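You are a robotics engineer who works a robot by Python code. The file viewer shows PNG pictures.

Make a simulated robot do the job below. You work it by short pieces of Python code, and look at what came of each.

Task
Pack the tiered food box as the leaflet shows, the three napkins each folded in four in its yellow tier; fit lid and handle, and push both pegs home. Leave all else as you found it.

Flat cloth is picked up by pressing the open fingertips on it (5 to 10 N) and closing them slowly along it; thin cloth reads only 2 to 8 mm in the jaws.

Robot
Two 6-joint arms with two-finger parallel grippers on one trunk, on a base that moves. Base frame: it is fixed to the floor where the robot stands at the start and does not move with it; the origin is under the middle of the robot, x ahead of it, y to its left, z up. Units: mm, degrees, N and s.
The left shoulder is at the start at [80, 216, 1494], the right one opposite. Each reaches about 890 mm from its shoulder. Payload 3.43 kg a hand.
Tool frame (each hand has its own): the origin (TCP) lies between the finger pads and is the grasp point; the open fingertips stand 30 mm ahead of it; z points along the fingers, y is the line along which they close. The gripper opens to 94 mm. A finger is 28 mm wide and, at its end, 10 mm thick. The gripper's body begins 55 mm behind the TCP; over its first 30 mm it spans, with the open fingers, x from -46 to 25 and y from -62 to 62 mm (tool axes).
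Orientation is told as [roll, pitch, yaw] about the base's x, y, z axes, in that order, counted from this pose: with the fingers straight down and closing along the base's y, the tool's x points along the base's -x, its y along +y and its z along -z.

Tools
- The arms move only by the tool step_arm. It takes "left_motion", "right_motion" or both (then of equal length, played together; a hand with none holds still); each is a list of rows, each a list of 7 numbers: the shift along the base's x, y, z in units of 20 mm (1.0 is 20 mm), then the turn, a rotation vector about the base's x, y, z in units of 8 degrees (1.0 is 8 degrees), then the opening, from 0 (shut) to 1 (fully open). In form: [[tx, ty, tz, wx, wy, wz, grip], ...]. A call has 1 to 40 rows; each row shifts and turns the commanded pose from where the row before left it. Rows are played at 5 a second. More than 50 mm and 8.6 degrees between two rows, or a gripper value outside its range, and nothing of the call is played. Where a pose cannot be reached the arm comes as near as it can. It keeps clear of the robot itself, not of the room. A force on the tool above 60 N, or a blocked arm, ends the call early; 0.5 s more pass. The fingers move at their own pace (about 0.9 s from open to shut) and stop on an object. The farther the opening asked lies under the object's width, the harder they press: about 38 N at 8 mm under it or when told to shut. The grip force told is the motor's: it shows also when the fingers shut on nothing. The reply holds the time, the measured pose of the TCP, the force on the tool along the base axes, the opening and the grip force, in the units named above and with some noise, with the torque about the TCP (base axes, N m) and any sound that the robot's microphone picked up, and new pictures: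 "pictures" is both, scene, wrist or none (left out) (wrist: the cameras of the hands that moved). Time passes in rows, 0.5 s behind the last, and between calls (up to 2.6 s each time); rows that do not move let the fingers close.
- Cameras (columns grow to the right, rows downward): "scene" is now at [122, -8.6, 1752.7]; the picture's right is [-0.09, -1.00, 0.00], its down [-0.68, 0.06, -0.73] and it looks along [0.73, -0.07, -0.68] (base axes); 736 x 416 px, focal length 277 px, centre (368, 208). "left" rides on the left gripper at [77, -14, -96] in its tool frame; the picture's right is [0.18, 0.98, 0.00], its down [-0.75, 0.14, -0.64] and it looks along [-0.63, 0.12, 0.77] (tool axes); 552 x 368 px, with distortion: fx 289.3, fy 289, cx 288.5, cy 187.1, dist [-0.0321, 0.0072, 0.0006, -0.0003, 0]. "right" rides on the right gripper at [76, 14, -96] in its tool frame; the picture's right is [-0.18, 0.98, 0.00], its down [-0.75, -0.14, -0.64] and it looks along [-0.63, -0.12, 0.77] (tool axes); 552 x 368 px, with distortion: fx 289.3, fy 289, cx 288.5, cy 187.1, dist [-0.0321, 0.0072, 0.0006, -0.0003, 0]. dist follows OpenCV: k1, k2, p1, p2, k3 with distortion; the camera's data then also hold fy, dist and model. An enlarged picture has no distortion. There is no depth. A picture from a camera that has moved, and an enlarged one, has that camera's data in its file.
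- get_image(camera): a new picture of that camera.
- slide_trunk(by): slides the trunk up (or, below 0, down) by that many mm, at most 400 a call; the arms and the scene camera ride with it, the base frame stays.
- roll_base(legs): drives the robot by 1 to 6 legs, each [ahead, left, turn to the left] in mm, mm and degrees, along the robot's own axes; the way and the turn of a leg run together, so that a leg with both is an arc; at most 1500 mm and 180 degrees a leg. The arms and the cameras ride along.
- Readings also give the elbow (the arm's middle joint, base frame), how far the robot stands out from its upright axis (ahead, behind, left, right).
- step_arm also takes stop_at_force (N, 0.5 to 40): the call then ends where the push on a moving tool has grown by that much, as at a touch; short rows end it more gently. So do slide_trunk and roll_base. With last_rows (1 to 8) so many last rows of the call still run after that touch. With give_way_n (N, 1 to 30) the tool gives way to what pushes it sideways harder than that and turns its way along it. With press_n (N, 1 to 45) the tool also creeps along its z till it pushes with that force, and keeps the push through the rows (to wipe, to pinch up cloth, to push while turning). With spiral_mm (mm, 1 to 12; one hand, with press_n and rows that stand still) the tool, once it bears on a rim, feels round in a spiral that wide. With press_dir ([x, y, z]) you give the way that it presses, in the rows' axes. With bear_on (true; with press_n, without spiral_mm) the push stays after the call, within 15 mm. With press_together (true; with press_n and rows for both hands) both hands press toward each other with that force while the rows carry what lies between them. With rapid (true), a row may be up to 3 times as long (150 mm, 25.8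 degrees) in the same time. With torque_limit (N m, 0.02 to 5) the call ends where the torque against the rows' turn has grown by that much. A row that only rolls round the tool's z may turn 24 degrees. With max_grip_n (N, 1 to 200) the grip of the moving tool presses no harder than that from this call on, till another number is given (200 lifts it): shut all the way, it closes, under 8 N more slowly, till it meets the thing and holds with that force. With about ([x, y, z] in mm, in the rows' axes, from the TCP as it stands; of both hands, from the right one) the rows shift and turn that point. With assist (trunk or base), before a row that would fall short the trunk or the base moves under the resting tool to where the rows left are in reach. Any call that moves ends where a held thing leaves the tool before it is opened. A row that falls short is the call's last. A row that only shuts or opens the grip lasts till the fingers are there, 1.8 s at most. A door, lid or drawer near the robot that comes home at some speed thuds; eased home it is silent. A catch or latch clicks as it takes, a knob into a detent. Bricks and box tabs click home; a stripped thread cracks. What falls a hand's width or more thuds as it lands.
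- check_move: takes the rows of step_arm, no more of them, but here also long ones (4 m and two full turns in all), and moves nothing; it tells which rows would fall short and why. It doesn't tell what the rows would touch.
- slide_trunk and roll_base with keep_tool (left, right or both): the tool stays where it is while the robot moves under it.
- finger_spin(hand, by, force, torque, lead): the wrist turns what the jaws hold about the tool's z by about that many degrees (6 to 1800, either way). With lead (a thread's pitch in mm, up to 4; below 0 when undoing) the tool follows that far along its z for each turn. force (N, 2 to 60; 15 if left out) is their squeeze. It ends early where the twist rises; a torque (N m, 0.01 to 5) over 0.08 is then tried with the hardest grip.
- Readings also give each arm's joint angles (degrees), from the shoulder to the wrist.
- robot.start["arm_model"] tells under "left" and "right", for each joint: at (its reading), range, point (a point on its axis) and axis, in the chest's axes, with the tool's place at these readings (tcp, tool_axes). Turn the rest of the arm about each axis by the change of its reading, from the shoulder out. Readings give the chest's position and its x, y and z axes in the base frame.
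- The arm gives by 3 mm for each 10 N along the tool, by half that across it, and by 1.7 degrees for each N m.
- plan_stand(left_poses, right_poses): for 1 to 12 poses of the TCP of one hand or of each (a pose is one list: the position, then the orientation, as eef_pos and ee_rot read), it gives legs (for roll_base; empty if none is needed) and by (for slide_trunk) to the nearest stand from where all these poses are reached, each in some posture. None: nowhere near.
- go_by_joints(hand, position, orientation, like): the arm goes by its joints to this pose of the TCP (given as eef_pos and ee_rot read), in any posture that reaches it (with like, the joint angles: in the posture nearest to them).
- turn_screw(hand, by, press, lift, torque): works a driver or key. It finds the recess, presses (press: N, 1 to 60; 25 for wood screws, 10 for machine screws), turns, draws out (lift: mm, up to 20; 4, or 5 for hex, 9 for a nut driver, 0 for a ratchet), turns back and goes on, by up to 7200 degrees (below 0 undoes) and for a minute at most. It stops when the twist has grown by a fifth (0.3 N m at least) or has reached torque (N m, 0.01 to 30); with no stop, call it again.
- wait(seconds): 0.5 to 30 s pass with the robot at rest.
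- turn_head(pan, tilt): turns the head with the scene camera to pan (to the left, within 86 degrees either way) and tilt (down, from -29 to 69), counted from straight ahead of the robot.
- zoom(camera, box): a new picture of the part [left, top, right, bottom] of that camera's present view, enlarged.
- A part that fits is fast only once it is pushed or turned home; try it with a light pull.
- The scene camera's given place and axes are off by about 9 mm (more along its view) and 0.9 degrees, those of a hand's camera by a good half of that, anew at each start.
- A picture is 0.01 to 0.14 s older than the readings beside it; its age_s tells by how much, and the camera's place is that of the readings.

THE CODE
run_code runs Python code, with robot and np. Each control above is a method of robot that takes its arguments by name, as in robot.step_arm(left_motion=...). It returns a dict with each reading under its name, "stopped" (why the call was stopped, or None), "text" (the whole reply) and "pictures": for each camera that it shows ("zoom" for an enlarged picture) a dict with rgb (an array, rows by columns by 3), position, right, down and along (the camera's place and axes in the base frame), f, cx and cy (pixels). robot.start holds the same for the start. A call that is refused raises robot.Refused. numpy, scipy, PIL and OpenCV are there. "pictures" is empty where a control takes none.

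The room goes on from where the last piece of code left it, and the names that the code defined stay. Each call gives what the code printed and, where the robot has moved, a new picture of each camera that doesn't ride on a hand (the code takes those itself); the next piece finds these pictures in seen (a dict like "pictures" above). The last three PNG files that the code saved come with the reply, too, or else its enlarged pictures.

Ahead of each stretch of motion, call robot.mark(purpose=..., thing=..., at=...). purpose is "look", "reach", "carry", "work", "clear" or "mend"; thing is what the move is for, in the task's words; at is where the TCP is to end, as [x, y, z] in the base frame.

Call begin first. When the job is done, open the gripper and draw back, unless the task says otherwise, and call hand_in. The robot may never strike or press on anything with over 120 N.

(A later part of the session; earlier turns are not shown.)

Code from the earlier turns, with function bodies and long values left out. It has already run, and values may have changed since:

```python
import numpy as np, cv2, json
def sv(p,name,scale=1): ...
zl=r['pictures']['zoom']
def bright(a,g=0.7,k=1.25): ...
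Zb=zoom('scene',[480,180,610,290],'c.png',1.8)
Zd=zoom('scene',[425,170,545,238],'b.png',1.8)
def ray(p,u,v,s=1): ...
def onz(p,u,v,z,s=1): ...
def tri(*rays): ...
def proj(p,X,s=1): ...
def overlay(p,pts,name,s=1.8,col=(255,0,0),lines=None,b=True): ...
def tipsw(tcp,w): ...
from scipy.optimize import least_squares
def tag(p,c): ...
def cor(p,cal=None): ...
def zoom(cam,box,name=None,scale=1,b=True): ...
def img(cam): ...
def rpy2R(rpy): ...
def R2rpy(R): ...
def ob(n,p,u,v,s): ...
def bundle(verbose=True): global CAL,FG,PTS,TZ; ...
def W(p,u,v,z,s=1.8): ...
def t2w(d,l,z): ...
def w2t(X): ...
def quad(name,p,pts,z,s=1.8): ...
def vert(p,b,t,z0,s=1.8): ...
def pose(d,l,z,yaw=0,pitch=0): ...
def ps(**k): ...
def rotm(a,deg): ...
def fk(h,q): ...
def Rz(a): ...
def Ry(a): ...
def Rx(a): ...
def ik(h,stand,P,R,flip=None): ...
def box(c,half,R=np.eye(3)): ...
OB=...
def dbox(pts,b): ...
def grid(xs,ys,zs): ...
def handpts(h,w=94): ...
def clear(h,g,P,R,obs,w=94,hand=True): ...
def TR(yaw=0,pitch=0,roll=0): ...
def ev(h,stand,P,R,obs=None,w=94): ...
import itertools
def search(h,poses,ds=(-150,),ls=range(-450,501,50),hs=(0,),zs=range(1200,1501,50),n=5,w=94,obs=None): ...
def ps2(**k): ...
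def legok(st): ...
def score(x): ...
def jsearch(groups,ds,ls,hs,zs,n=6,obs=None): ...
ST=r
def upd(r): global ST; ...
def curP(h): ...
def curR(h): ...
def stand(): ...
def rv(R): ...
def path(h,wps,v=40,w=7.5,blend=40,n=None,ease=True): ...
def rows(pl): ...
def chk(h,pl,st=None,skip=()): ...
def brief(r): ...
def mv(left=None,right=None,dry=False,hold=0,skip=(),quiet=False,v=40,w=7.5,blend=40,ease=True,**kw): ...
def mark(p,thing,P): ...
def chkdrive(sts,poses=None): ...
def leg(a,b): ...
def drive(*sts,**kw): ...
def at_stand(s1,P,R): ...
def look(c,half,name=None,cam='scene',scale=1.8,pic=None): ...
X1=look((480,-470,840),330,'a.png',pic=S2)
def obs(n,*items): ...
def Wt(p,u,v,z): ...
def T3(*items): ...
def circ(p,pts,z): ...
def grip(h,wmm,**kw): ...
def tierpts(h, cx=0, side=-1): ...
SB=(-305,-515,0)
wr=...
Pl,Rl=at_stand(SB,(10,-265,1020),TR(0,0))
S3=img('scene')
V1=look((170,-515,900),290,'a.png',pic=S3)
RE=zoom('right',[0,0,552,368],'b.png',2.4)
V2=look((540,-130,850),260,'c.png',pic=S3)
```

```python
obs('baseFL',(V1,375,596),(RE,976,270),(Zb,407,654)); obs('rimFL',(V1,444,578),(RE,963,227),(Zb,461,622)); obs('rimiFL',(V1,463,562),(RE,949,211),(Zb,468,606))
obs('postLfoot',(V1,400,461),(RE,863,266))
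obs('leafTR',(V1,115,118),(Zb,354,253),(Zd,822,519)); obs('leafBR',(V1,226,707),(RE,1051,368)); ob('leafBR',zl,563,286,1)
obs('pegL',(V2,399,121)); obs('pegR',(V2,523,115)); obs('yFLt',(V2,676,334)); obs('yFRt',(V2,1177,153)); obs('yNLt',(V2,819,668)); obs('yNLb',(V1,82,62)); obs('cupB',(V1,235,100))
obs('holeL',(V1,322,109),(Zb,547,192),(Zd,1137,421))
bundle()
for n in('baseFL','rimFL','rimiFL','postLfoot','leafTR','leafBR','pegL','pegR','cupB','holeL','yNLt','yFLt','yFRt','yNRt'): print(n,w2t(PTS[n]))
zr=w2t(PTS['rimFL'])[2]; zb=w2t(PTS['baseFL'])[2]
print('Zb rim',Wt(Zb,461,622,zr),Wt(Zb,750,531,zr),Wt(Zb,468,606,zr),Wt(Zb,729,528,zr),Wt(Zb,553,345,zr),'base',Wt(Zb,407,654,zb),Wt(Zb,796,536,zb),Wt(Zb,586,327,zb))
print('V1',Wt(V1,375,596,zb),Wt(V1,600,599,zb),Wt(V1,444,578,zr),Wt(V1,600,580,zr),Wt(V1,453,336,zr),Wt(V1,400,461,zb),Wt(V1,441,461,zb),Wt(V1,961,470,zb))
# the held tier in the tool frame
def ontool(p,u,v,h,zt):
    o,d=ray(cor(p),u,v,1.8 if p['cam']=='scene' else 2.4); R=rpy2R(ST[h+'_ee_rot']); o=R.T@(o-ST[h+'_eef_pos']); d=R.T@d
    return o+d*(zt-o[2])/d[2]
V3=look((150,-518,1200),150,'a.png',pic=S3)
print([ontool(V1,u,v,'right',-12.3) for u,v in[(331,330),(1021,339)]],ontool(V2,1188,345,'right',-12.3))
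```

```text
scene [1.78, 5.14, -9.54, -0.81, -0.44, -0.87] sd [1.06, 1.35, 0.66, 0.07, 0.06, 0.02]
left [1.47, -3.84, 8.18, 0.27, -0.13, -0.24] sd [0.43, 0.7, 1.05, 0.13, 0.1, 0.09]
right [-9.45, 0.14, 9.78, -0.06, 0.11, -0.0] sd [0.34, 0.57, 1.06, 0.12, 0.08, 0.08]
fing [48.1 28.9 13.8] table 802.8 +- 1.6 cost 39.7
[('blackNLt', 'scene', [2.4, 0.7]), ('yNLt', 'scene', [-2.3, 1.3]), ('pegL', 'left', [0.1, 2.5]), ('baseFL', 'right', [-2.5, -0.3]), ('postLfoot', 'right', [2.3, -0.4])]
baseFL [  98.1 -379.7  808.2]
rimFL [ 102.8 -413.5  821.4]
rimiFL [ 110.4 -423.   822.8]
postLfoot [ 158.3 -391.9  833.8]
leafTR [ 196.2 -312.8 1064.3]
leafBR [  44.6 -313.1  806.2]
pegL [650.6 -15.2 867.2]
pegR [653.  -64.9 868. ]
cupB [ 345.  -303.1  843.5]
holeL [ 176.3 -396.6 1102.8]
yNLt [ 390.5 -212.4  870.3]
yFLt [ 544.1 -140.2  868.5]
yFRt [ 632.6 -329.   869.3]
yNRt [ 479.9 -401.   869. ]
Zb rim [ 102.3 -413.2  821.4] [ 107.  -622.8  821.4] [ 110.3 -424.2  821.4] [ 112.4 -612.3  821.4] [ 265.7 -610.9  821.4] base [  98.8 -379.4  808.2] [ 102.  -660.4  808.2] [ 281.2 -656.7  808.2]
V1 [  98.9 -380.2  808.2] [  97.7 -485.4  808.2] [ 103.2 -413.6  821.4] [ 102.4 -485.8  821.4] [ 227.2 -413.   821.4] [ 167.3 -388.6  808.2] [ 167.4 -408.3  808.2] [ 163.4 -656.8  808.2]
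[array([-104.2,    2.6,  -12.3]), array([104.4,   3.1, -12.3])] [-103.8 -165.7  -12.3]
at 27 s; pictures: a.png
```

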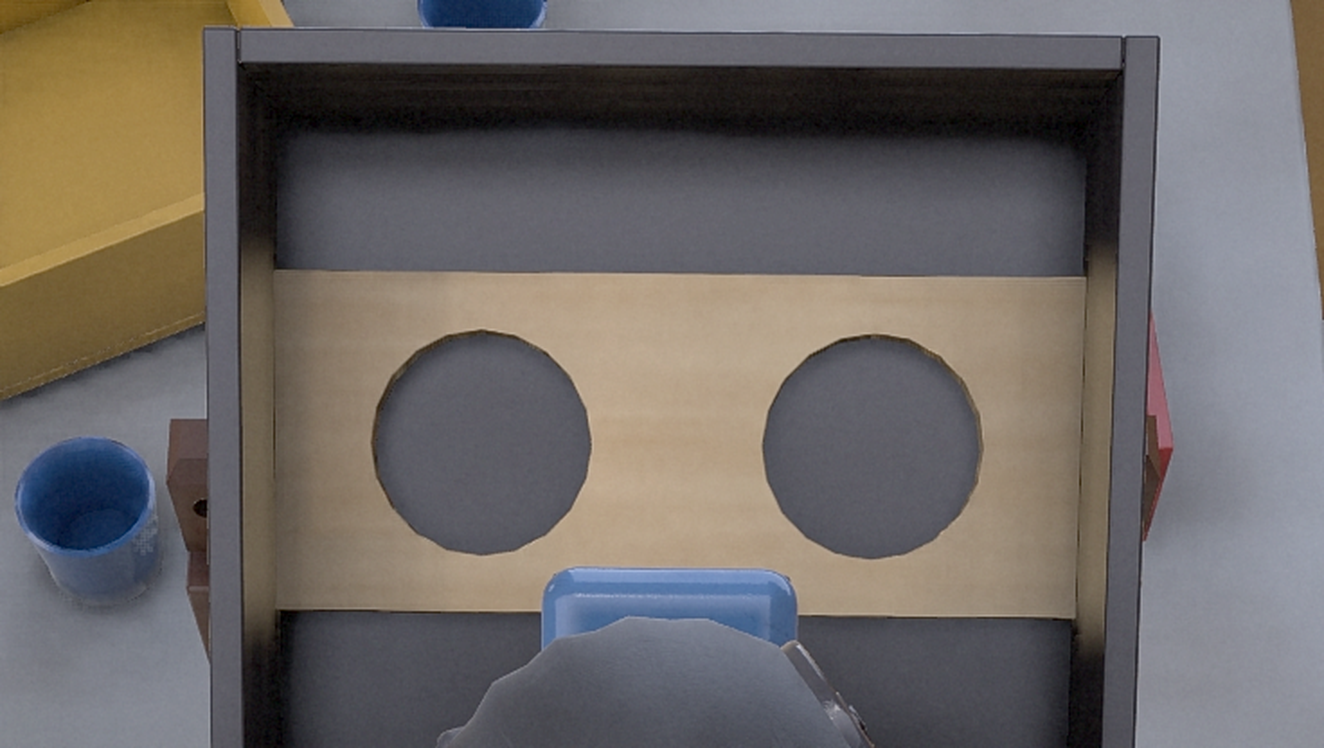

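```python
from scipy.ndimage import map_coordinates, gaussian_filter
def edge(p,A,B,search=5,n=25,sign=0,ch=None):
    "strongest image edge near the projected table-frame segment A-B; returns picture points (scale 1)"
    q=cor(p); g=p['rgb'].astype(float); g=np.log(g.mean(2)+8) if ch is None else ch(g); g=gaussian_filter(g,0.9)
    t=np.linspace(0,1,n)[:,None]; P=np.array([t2w(*x) for x in np.array(A,float)*(1-t)+np.array(B,float)*t]); uv=proj(q,P)
    d=uv[-1]-uv[0]; d/=np.linalg.norm(d); nn=np.array([-d[1],d[0]]); s=np.arange(-search,search+.01,.1); out=[]
    for c in uv:
        pr=np.mean([map_coordinates(g,(c+k*d+s[:,None]*nn).T[::-1],order=3,mode='nearest') for k in(-3,-1.5,0,1.5,3)],0); gr=np.gradient(pr)
        gr=np.abs(gr) if sign==0 else gr*sign; out.append(c+s[np.argmax(gr)]*nn)
    return np.array(out)
def line(p,A,B,**k):
    uv=edge(p,A,B,**k); P=np.array([w2t(onz(cor(p),u,v,A[2])) for u,v in uv])[:,:2]
    A2=np.array(A[:2],float); u=np.array(B[:2])-A2; Ln=np.linalg.norm(u); u/=Ln; nn=np.array([-u[1],u[0]])
    x=(P-A2)@u; y=(P-A2)@nn; f=least_squares(lambda c:c[0]+c[1]*x-y,[np.median(y),0],loss='cauchy',f_scale=0.2); c=f.x
    a=A2+nn*c[0]; b=A2+u*Ln+nn*(c[0]+c[1]*Ln); ang=np.degrees(np.arctan2(*(b-a)[::-1]))
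    return a.round(1).tolist(),b.round(1).tolist(),round((ang+45)%90-45,2),round(float(np.median(np.abs(f.fun))),2)
print('table far',line(V2,(722,150,802.8),(722,-350,802.8),search=8), 'leaf',)
V4=look((170,-440,815),150,'a.png',pic=S3)
print('base left',line(V4,(105,-380,813),(190,-380,813)),'base front',line(V4,(96,-385,813),(96,-475,813)))
print('rim left',line(V4,(108,-413.5,821.4),(220,-413.3,821.4),search=3),'rim in',line(V4,(115,-422,821.4),(220,-422,821.4),search=3),'rim front in',line(V4,(110.6,-428,821.4),(110.6,-478,821.4),search=3))
print('Zb base front',line(Zb,(96.5,-385,813),(99,-650,813),search=4),'Zb right',line(Zb,(100,-657,813),(275,-655,813),search=5))
print('RE rim',line(RE,(103,-425,821.4),(103,-530,821.4),search=3),line(RE,(115,-421.5,821.4),(215,-421.5,821.4),search=3))
def rect(c,hd,hl,z,yaw=0): return [t2w(*(np.r_[c[:2],z]+Rz(yaw)@[a*hd,b*hl,0])) for a,b in[(1,1),(1,-1),(-1,-1),(-1,1),(1,1)]]
FR=np.array([188.0,-517.5]); FY=0.4
overlay(cor(V4),[],'a.png',lines=[rect(FR,84.5,104.5,821.4,FY),rect(FR,76.5,96.5,821.4,FY)])
overlay(cor(Zb),[],'b.png',lines=[rect(FR,84.5,104.5,821.4,FY),rect(FR,76.5,96.5,821.4,FY),rect(FR,90,139,813,FY)])
```

```text
table far ([715.5, 150.0], [719.3, -350.0], np.float64(0.43), 0.08) leaf
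base left ([105.0, -380.3], [190.0, -379.9], np.float64(0.28), 0.06) base front ([97.3, -385.0], [97.9, -475.0], np.float64(0.39), 0.06)
rim left ([108.0, -413.4], [220.0, -413.7], np.float64(-0.16), 0.18) rim in ([115.0, -421.3], [220.0, -420.7], np.float64(0.33), 0.05) rim front in ([110.2, -428.0], [110.5, -478.0], np.float64(0.31), 0.02)
Zb base front ([91.9, -385.0], [98.8, -650.0], np.float64(1.49), 0.41) Zb right ([100.0, -654.4], [275.0, -653.7], np.float64(0.23), 0.11)
RE rim ([101.8, -425.0], [102.9, -530.0], np.float64(0.61), 0.1) ([115.0, -420.9], [215.0, -419.4], np.float64(0.85), 0.06)
at 27 s; pictures: a.png, b.png
```

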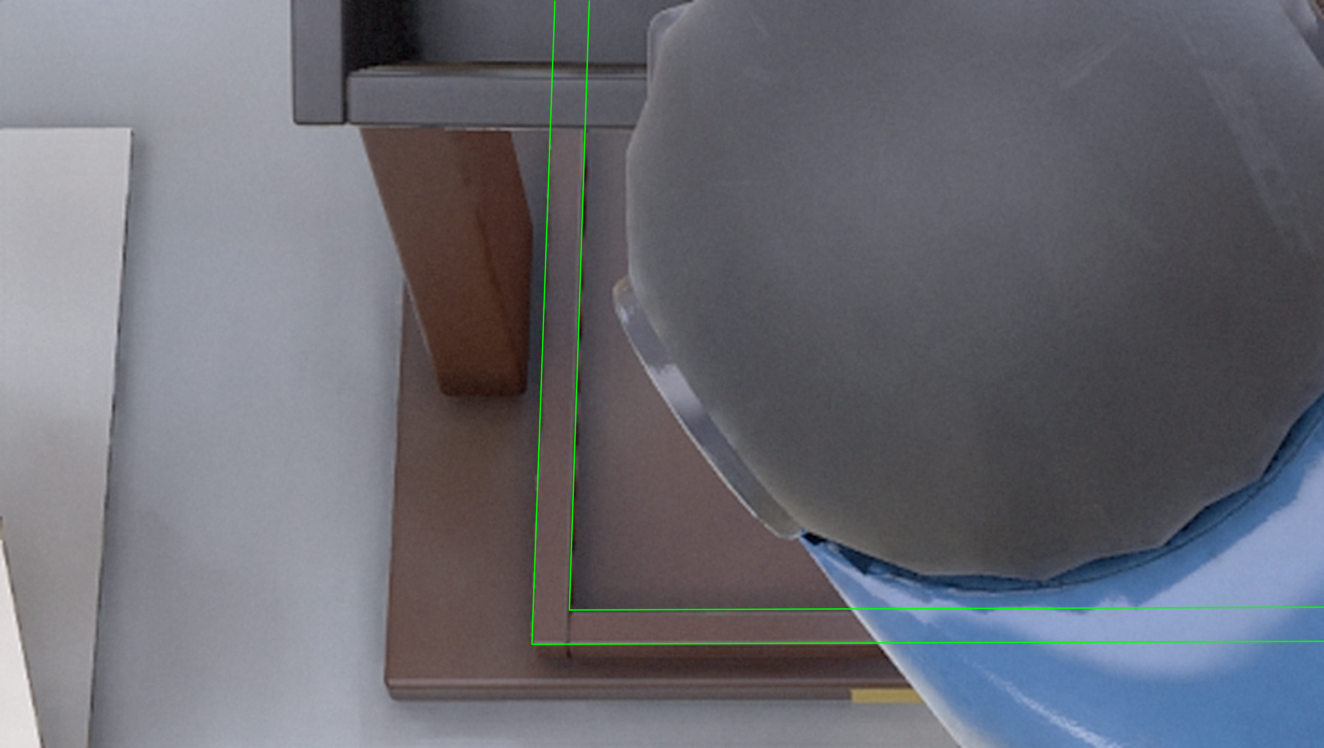

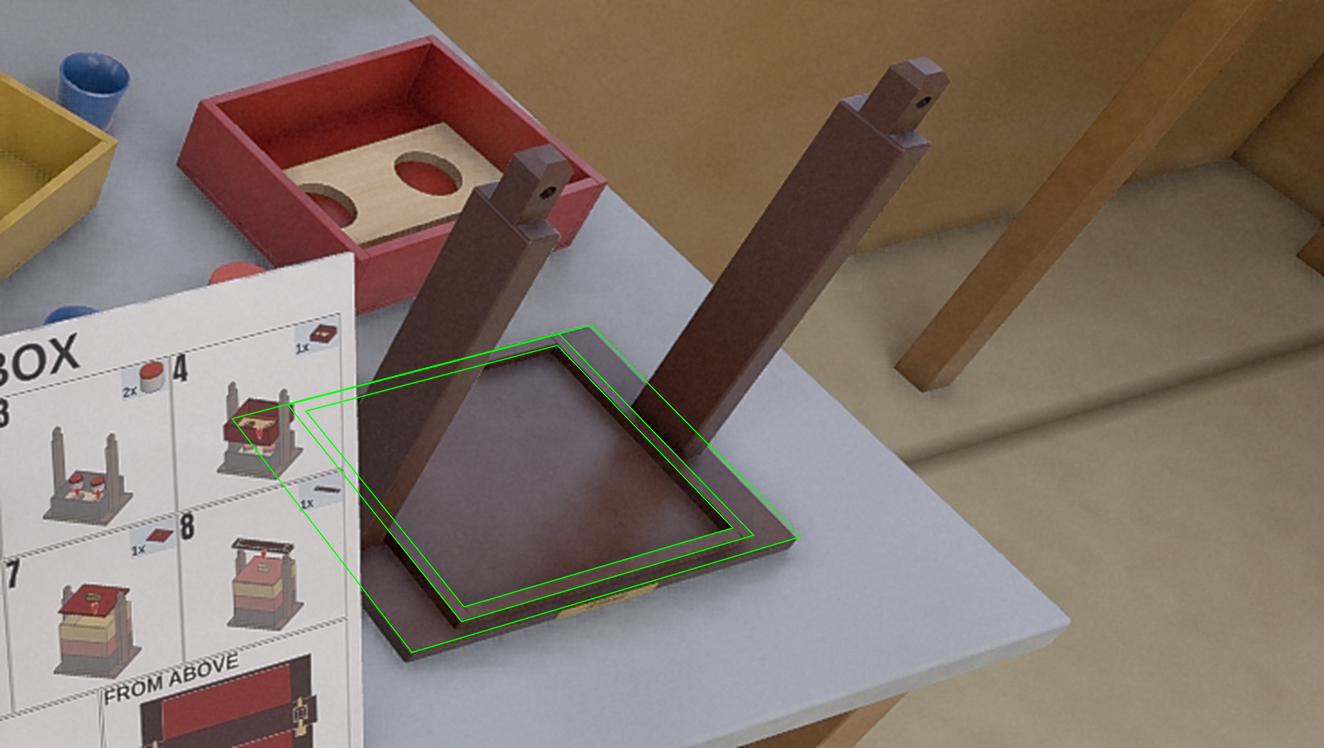

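```python
FR=np.array([187.3,-517.5]); FY=0.35
def F2(d,l,z): return np.r_[FR,z]+Rz(FY)@[d,l,0]
def FRot(yaw=0,pitch=0,roll=0): return Rz(FY)@TR(yaw,pitch,roll)
OB['postL']=box(F2(0,119,940),(21,10,138),Rz(FY)); OB['postR']=box(F2(0,-119,940),(21,10,138),Rz(FY))
OB['tenL']=box(F2(0,119,1098),(11,9,22),Rz(FY)); OB['tenR']=box(F2(0,-119,1098),(11,9,22),Rz(FY))
r=mv(right=[(F2(-98,0,1148),FRot(90,26),None),(F2(-90,0,1085),FRot(90,14),None)],v=14,w=3,blend=10,stop_at_force=9)
V5=look((170,-517,1090),170,'a.png')
```

```text
right rows 8 clear (4, 'held-postL', 8) margin 4 D 416 qend [-38.0, 4.0, 0.0, 118.0, -9.0, -110.0, -57.0]
t31 
 l P[  11.3 -266.7 1019.9] rot[-0.  -0.1 -0.8] F[-0.1  0.9 -1.8] T[-0.18, 0.09, -0.11] w50.0 g22
 r P[  96.9 -515.3 1085. ] rot[-14.    0.   90.4] F[ 0.2  0.1 -3.3] T[-0.11, 0.22, 0.15] w12.2 g38
 stand [-307.2 -513.4   -0.7 1507.7] ["right joints allow a turn about the tool's z of: [220.0, -110.0]"]
at 31 s; pictures: scene, a.png
```

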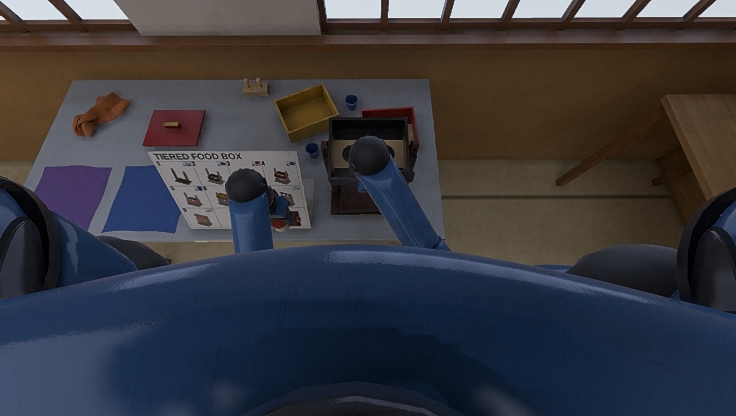

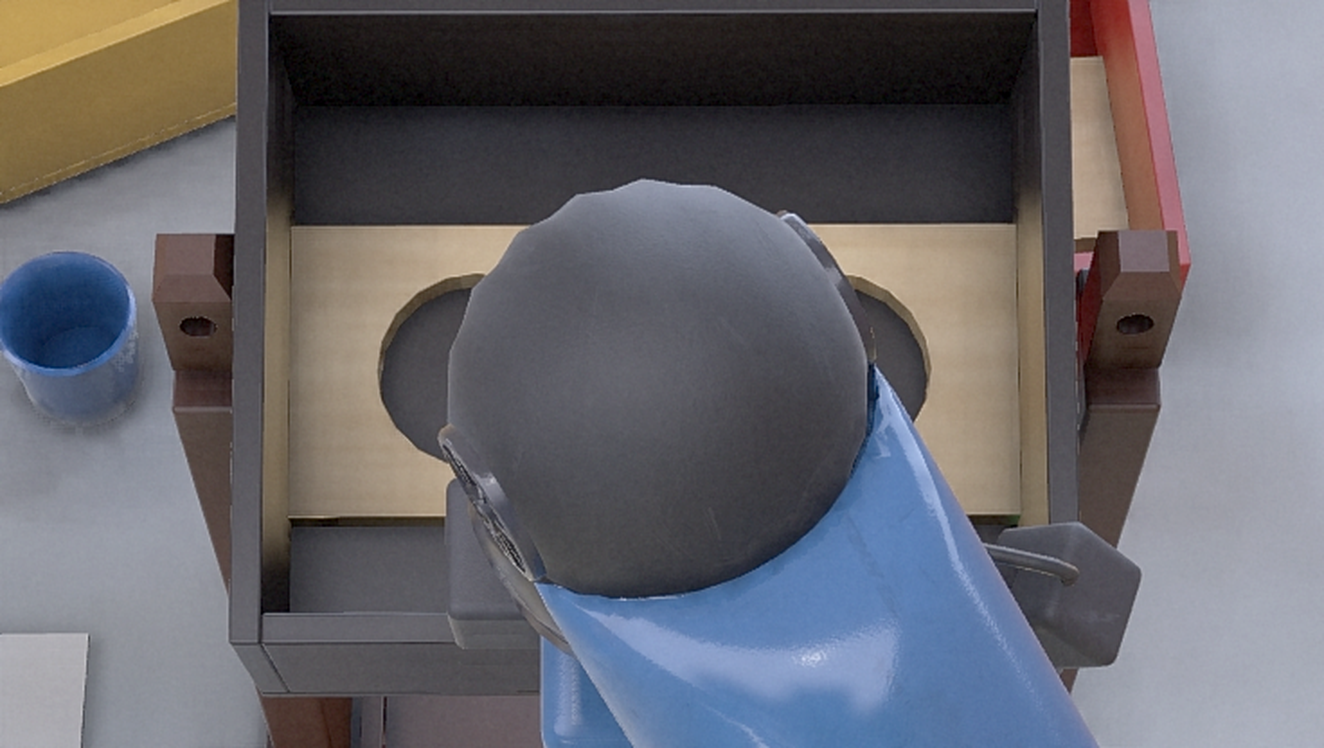

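```python
rr=robot.get_image(camera='scene'); print(rr.keys()); print(rr['text'][:300])
print([ontool(V5,u,v,'right',-12.3) for u,v in[(229,642),(238,10),(1070,10),(1079,520)]])
for nm,it in [('holeL',[(V5,198,326),(Zb,547,192),(Zd,1137,421)]),('holeR',[(V5,1134,324),(Zb,923,102)]),('shL',[(V5,172,406),(Zb,529,238),(Zd,1108,500)]),('shR',[(V5,1161,403),(Zb,930,144)])]: print(nm,T3(*it))
print(w2t(cor(V1)['position']),w2t(cor(V4)['position']),w2t(cor(V5)['position']),w2t(cor(RE)['position']))
```

```text
dict_keys(['stopped', 'text', 'taken', 'pictures'])
taken
[array([-104.4,    2.6,  -12.3]), array([-104.2, -159. ,  -12.3]), array([ 104.8, -158.2,  -12.3]), array([104.5, -27.2, -12.3])]
holeL (array([ 177.8, -398.8, 1100.7]), [0.3, 0.3, 0.1])
holeR (array([ 178.8, -636.6, 1101.2]), [0.3, 0.3])
shL (array([ 167.2, -389.6, 1079.7]), [0.5, 1.0, 0.6])
shR (array([ 169. , -646.7, 1077.9]), [0.3, 0.3])
[-225.2 -520.1 1739.1] [-225.2 -520.1 1739.1] [-224.9 -516.1 1739.1] [  19.5 -590.5 1231.2]
at 31 s; pictures: none, as the robot has not moved
```

```python
FR=np.array([187.5,-517.6]); FY=0.3
r=mv(right=[(F2(-88,0,1070),FRot(90,11),None,12),(F2(-81.5,0,1010),FRot(90,0.3),None),(F2(-81.5,0,888),FRot(90,0.3),None)],v=24,w=4,blend=15)
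V6=look((170,-517,860),190,'a.png')
RF=zoom('right',[0,0,552,368],'b.png',2.4)
```

```text
right rows 11 clear (1, 'held-postL', 0) margin 5 D 573 qend [-33.0, 7.0, 0.0, 79.0, -0.0, -86.0, -58.0]
t34 
 l P[  11.4 -266.6 1019.8] rot[-0.  -0.1 -0.8] F[-0.1  1.1 -1.6] T[-0.2, 0.08, -0.11] w50.0 g22
 r P[ 106.8 -518.3  888.3] rot[-0.5 -0.1 90.3] F[-0.3  0.8 -1.4] T[-0.15, 0.2, 0.05] w12.2 g38
 stand [-307.  -513.3   -0.7 1507.7] ["right joints allow a turn about the tool's z of: [230.0, -110.0]"]
at 34 s; pictures: scene, a.png, b.png
```

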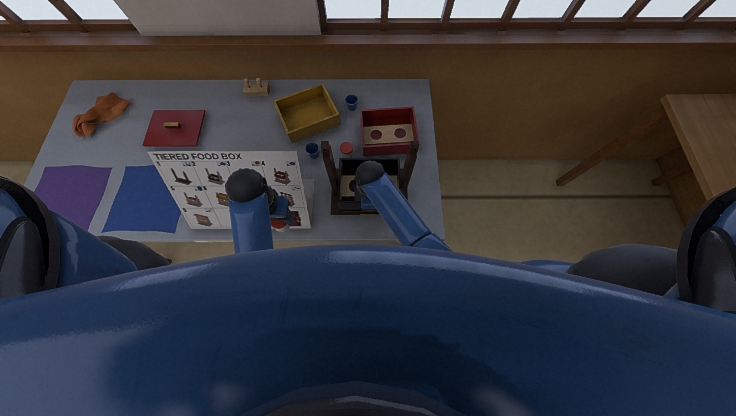

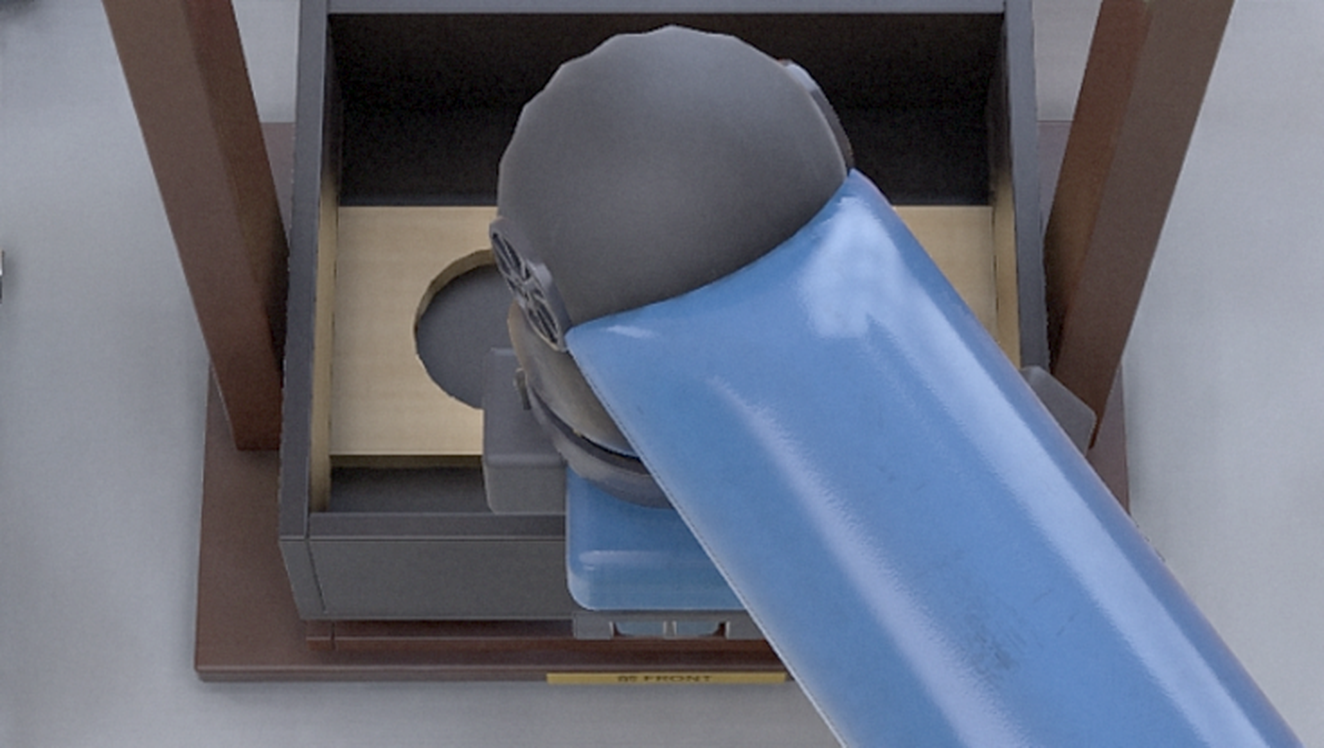

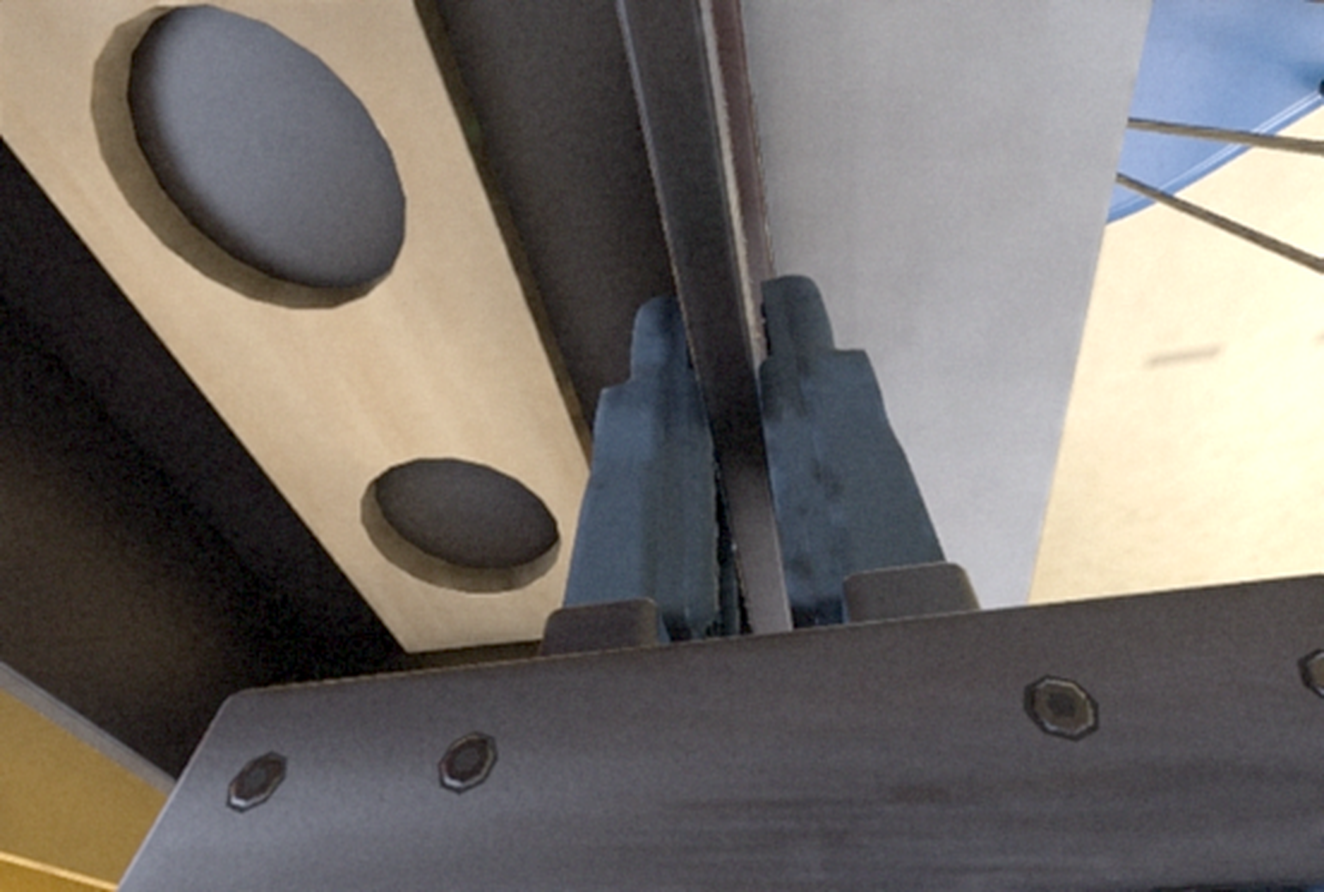

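```python
zt=curP('right')[2]+12.3
print('tier top FL',Wt(V6,279,540,zt),'bot',Wt(V6,298,618,zt-62),'rim FL',Wt(V6,305,637,821.4),'base',Wt(V6,195,666,813))
print('tier left',line(V6,(108,-413.5,zt),(150,-413.3,zt),search=4),line(V6,(215,-413,zt),(255,-413,zt),search=4),'right',line(V6,(215,-622,zt),(255,-622,zt),search=4),'far inner',line(V6,(264,-425,zt),(265,-610,zt),search=6))
print('RF tier outer',line(RF,(103,-560,zt),(103,-530,zt),search=2.5),'inner',line(RF,(110.5,-560,zt),(110.5,-530,zt),search=2.5),'base',line(RF,(97.8,-550,813),(97.5,-490,813),search=3))
overlay(cor(RF),[],'a.png',2.4,lines=[rect(FR,84.5,104.5,821.4,FY)[2:4],rect(FR,90,104.5,813,FY)[2:4]])
```

```text
tier top FL [ 102.9 -414.1  900.6] bot [ 103.2 -413.   838.6] rim FL [ 103.5 -413.3  821.4] base [  97.4 -380.6  813. ]
tier left ([108.0, -413.4], [150.0, -413.2], np.float64(0.22), 0.11) ([215.0, -413.3], [255.0, -413.1], np.float64(0.39), 0.04) right ([215.0, -621.9], [255.0, -622.5], np.float64(-0.88), 0.16) far inner ([264.4, -425.0], [265.1, -610.0], np.float64(0.23), 0.02)
RF tier outer ([102.9, -560.0], [103.6, -530.0], np.float64(-1.24), 0.19) inner ([111.2, -560.0], [111.4, -530.0], np.float64(-0.3), 0.0) base ([96.3, -550.0], [99.7, -490.0], np.float64(-3.19), 0.5)
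at 34 s; pictures: a.png
```

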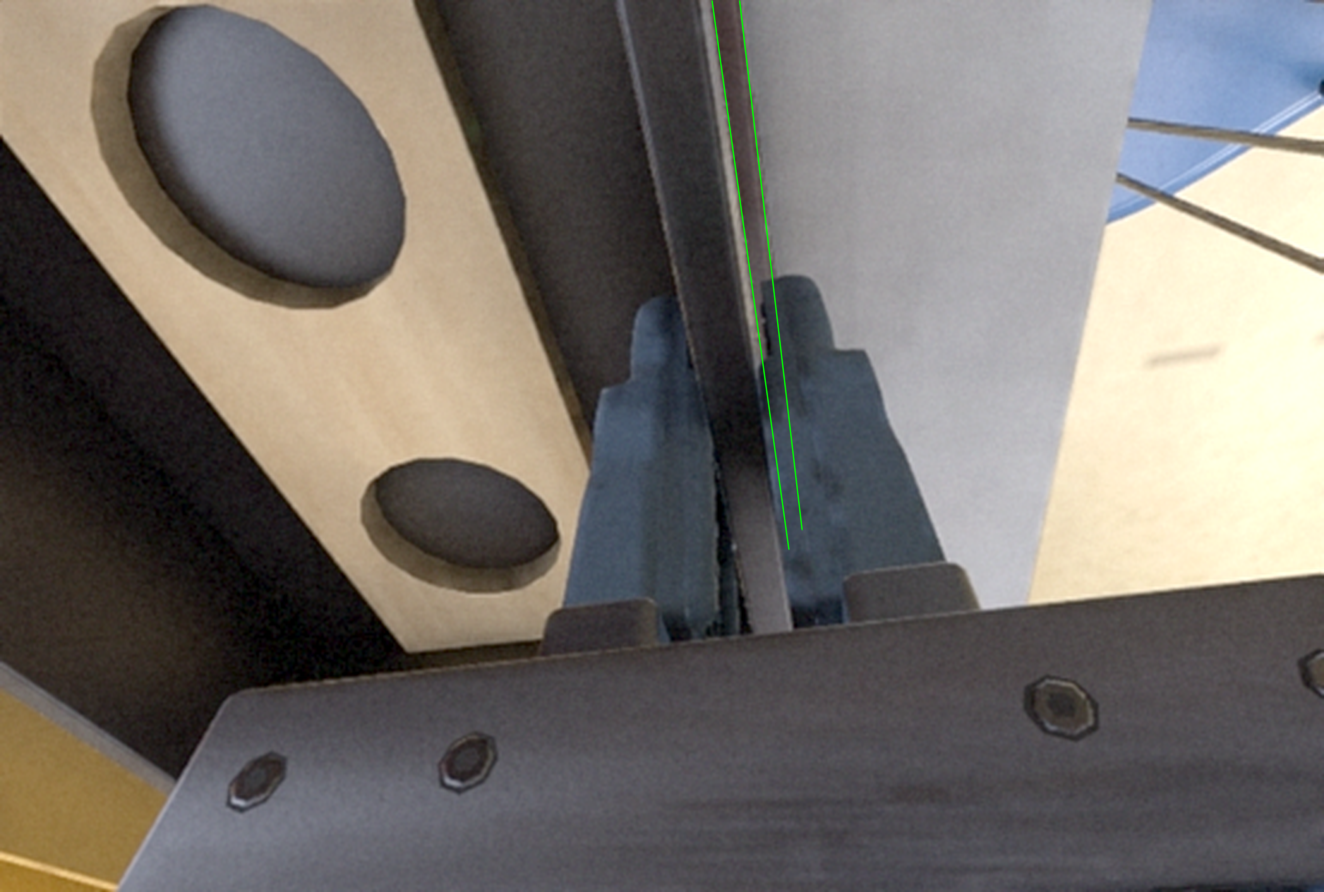

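```python
r=mv(right=[(curP('right')+[0,0,-21],None,None)],v=3,ease=False,stop_at_force=7,quiet=True)
V7=look((170,-517,850),190,'a.png')
```

```text
t36 STOPPED: stopped in row 8 (right hand): the force on the tool changed by as much as was asked; the commanded pose now lies on the row's line, as far along as the tool got 
 l P[  11.4 -266.6 1019.8] rot[-0.  -0.1 -0.8] F[-0.1  1.4 -1.2] T[-0.22, 0.07, -0.09] w50.0 g22
 r P[ 106.5 -518.1  873.4] rot[-0.7  0.1 90.3] F[-0.1  0.9 -0.8] T[-0.13, 0.08, 0.07] w12.2 g38
 stand [-306.9 -513.2   -0.7 1507.7] ["right joints allow a turn about the tool's z of: [230.0, -110.0]", "stopped in row 8 (right hand): the force on the tool changed by as much as was asked; the commanded pose now lies on the row's line, as far along as the tool got"]
at 36 s; pictures: scene, a.png
```

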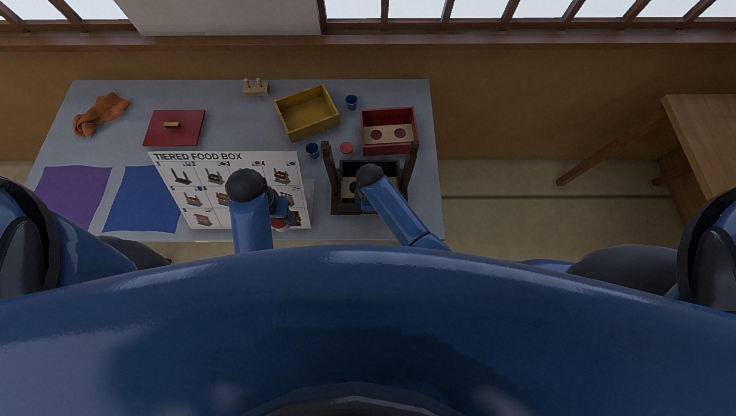

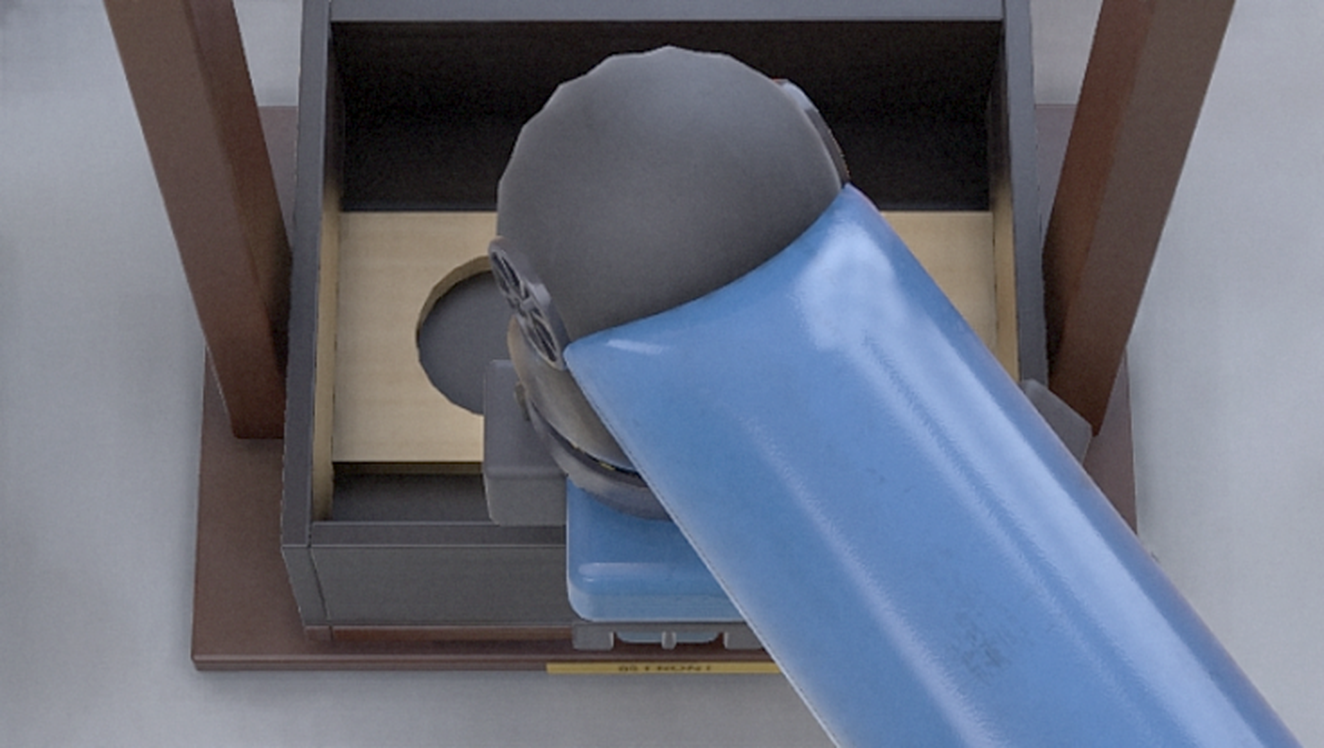

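```python
V8=look((104,-440,835),70,'a.png')
LD=zoom('left',[0,0,552,368],'b.png',2.4)
```

```text
at 36 s; pictures: a.png, b.png
```

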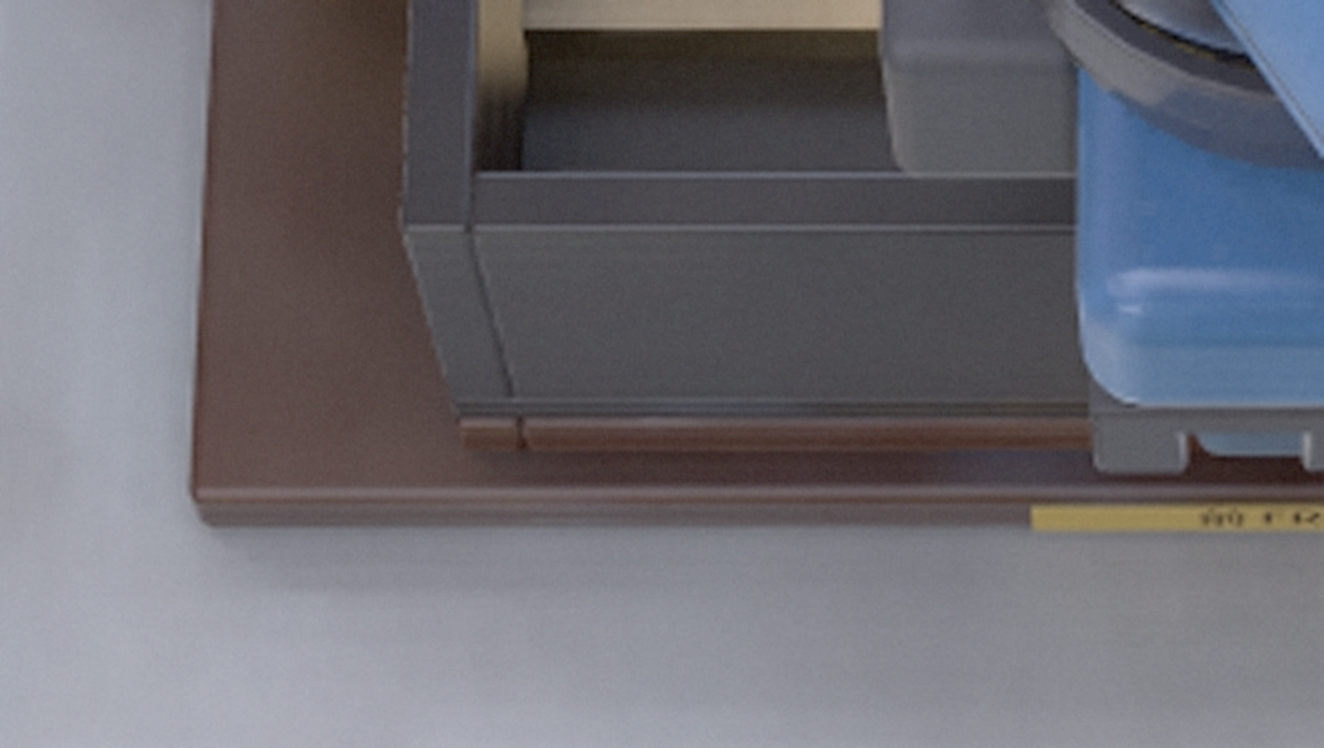

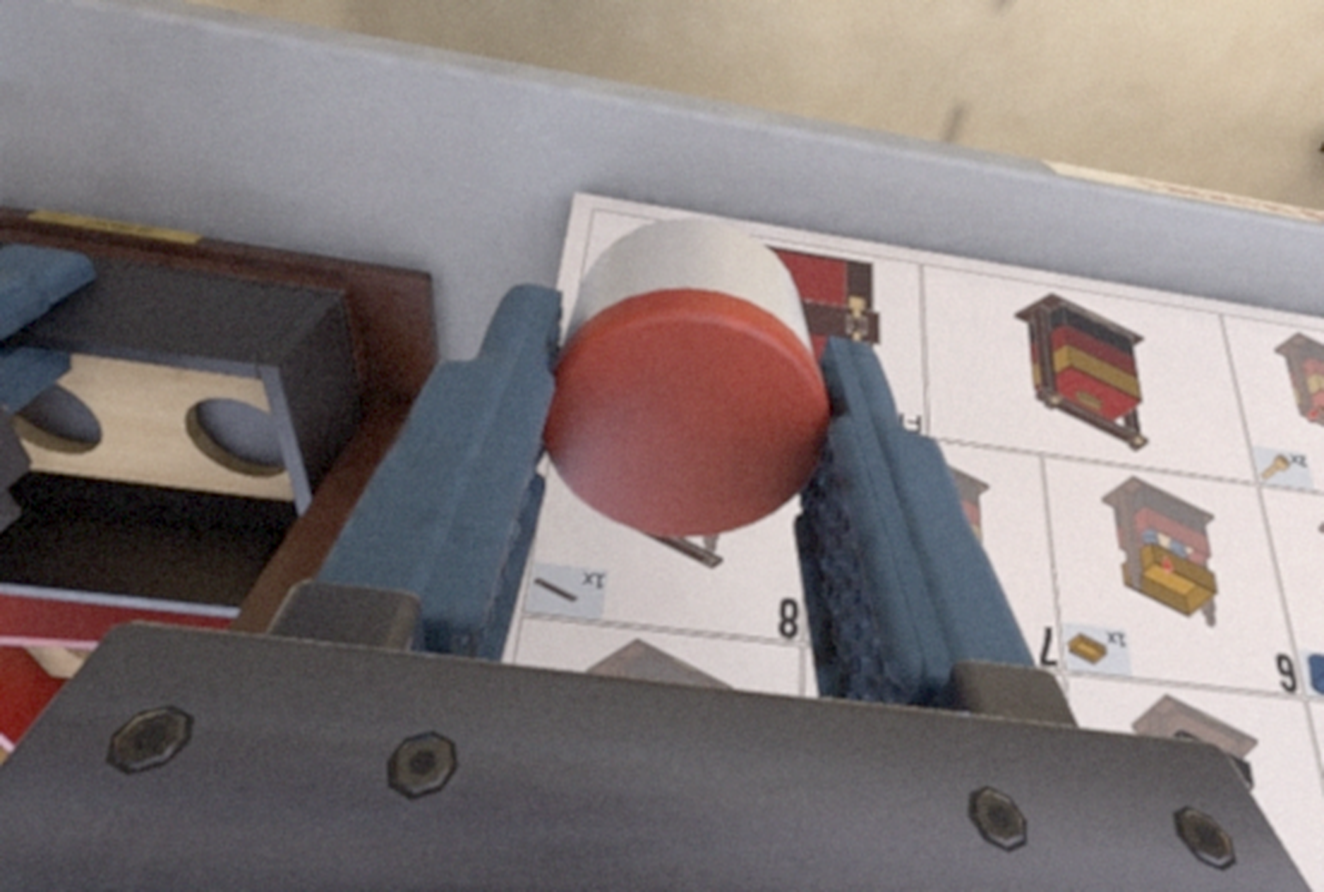

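```python
V9=look((420,-450,840),300,'a.png')
print(w2t(PTS['cupA']),w2t(PTS['cupB']),circ(X1,[(562,600),(678,618),(612,559),(630,657)],842))
OB['leaf']=box((120,-103,935),(3,212,150),Ry(30.3))
OB['leafback']=box((190,-103,870),(20,135,70))
def best(h,poses,st,w):
    return max([(score(x),i,x) for i,(P,R) in enumerate(poses) for x in [ev(h,st,P,R,None,w)]],key=lambda t:t[0])
def az(h,st,P):
    S=np.array(st[:2])+(Rz(st[2])@[80,216 if h=='left' else -216,0])[:2]; v=np.array(P[:2])-S; return np.degrees(np.arctan2(v[1],v[0]))
def ops(st,h):
    o={}
    for nm,P in[('jarB',(352,-427,848)),('cupA',(572,-445,848)),('cupB',(345,-303,848))]:
        o[nm]=best(h,[(P,Rz(az(h,st,P))@TR(0,p)) for p in(0,20)],st,66)[0]
    o['red']=best(h,[((344,-597.5,857),TR(4.8+y)) for y in(90,-90)],st,30)[0]
    o['yel']=best(h,[((438.5,-305,857),TR(25.4+y)) for y in(90,-90)],st,30)[0]
    o['hole']=best(h,[(F2(0,s*46.5,872),TR(0)) for s in(1,-1)],st,56)[0]
    o['tier2']=best(h,[(F2(-81,0,933),TR(y)) for y in(90,-90)],st,30)[0]
    return {k:int(v) for k,v in o.items() if v>=12}
res=[]
for st in itertools.product((-140,-200,-255,-307),range(-560,-99,50),(-30,-15,0,15,30),(1260,1320,1380,1440,1508)):
    if legok(st): res.append((st,ops(st,'left'),ops(st,'right')))
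for key in('jarB','red','cupA','cupB','yel'):
    print(key)
    c=sorted([(max(l.get(key,0),r_.get(key,0)),len(set(l)|set(r_)),st,l,r_) for st,l,r_ in res],key=lambda x:-(min(x[0],30)+4*x[1]))[:5]
    for x in c: print('  ',x[2:])
```

```text
[ 573.  -443.1  844.9] [ 345.  -303.1  843.5] (array([ 351., -428.]), np.float64(51.4))
jarB
   ((-140, -410, -15, 1440), {'cupA': 13, 'hole': 12, 'tier2': 21}, {'jarB': 36, 'hole': 13, 'tier2': 24})
   ((-140, -410, -15, 1508), {'red': 13, 'hole': 12, 'tier2': 55}, {'jarB': 36, 'hole': 13, 'tier2': 56})
   ((-140, -410, 0, 1508), {'yel': 17, 'hole': 12, 'tier2': 55}, {'jarB': 39, 'hole': 13, 'tier2': 56})
   ((-140, -410, 15, 1440), {'hole': 12, 'tier2': 27}, {'jarB': 38, 'cupA': 31, 'hole': 13, 'tier2': 36})
   ((-140, -410, 30, 1440), {'hole': 12, 'tier2': 33}, {'jarB': 31, 'cupA': 41, 'hole': 13, 'tier2': 24})
red
   ((-140, -310, 30, 1440), {'tier2': 54}, {'cupA': 12, 'red': 39, 'hole': 13, 'tier2': 27})
   ((-140, -210, 0, 1508), {'tier2': 49}, {'red': 37, 'yel': 13, 'hole': 13, 'tier2': 56})
   ((-140, -160, -15, 1440), {'yel': 27, 'tier2': 49}, {'red': 38, 'hole': 13, 'tier2': 24})
   ((-140, -160, 0, 1508), {}, {'red': 35, 'yel': 19, 'hole': 12, 'tier2': 56})
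   ((-140, -110, -15, 1440), {'tier2': 19}, {'red': 31, 'yel': 18, 'hole': 12, 'tier2': 21})
cupA
   ((-140, -360, 30, 1440), {'hole': 12, 'tier2': 42}, {'jarB': 14, 'cupA': 39, 'red': 23, 'hole': 13, 'tier2': 24})
   ((-140, -360, 30, 1508), {'tier2': 55}, {'jarB': 13, 'cupA': 36, 'red': 22, 'hole': 13, 'tier2': 56})
   ((-140, -410, 15, 1440), {'hole': 12, 'tier2': 27}, {'jarB': 38, 'cupA': 31, 'hole': 13, 'tier2': 36})
   ((-140, -410, 30, 1440), {'hole': 12, 'tier2': 33}, {'jarB': 31, 'cupA': 41, 'hole': 13, 'tier2': 24})
   ((-140, -410, 30, 1508), {'tier2': 55}, {'jarB': 32, 'cupA': 39, 'hole': 13, 'tier2': 56})
cupB
   ((-200, -210, -15, 1508), {'cupB': 19, 'tier2': 55}, {'hole': 13, 'tier2': 56})
   ((-200, -110, -30, 1508), {'cupB': 19, 'tier2': 15}, {'hole': 13, 'tier2': 56})
   ((-140, -160, -15, 1508), {'cupB': 14, 'tier2': 35}, {'red': 21, 'hole': 13, 'tier2': 56})
   ((-255, -310, -15, 1508), {'cupB': 16, 'tier2': 55}, {'hole': 13, 'tier2': 56})
   ((-140, -360, 30, 1380), {'hole': 12, 'tier2': 12}, {'jarB': 13, 'cupA': 23, 'red': 22, 'hole': 13})
yel
   ((-140, -260, -15, 1508), {'jarB': 13, 'yel': 29, 'tier2': 54}, {'red': 17, 'hole': 13, 'tier2': 56})
   ((-140, -110, 0, 1508), {}, {'red': 19, 'yel': 33, 'hole': 12, 'tier2': 56})
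   ((-200, -260, -30, 1508), {'jarB': 18, 'yel': 33, 'tier2': 55}, {'hole': 13, 'tier2': 56})
   ((-140, -160, -15, 1440), {'yel': 27, 'tier2': 49}, {'red': 38, 'hole': 13, 'tier2': 24})
   ((-140, -310, -15, 1508), {'yel': 30, 'tier2': 55}, {'hole': 13, 'tier2': 56})
at 36 s; pictures: a.png
```

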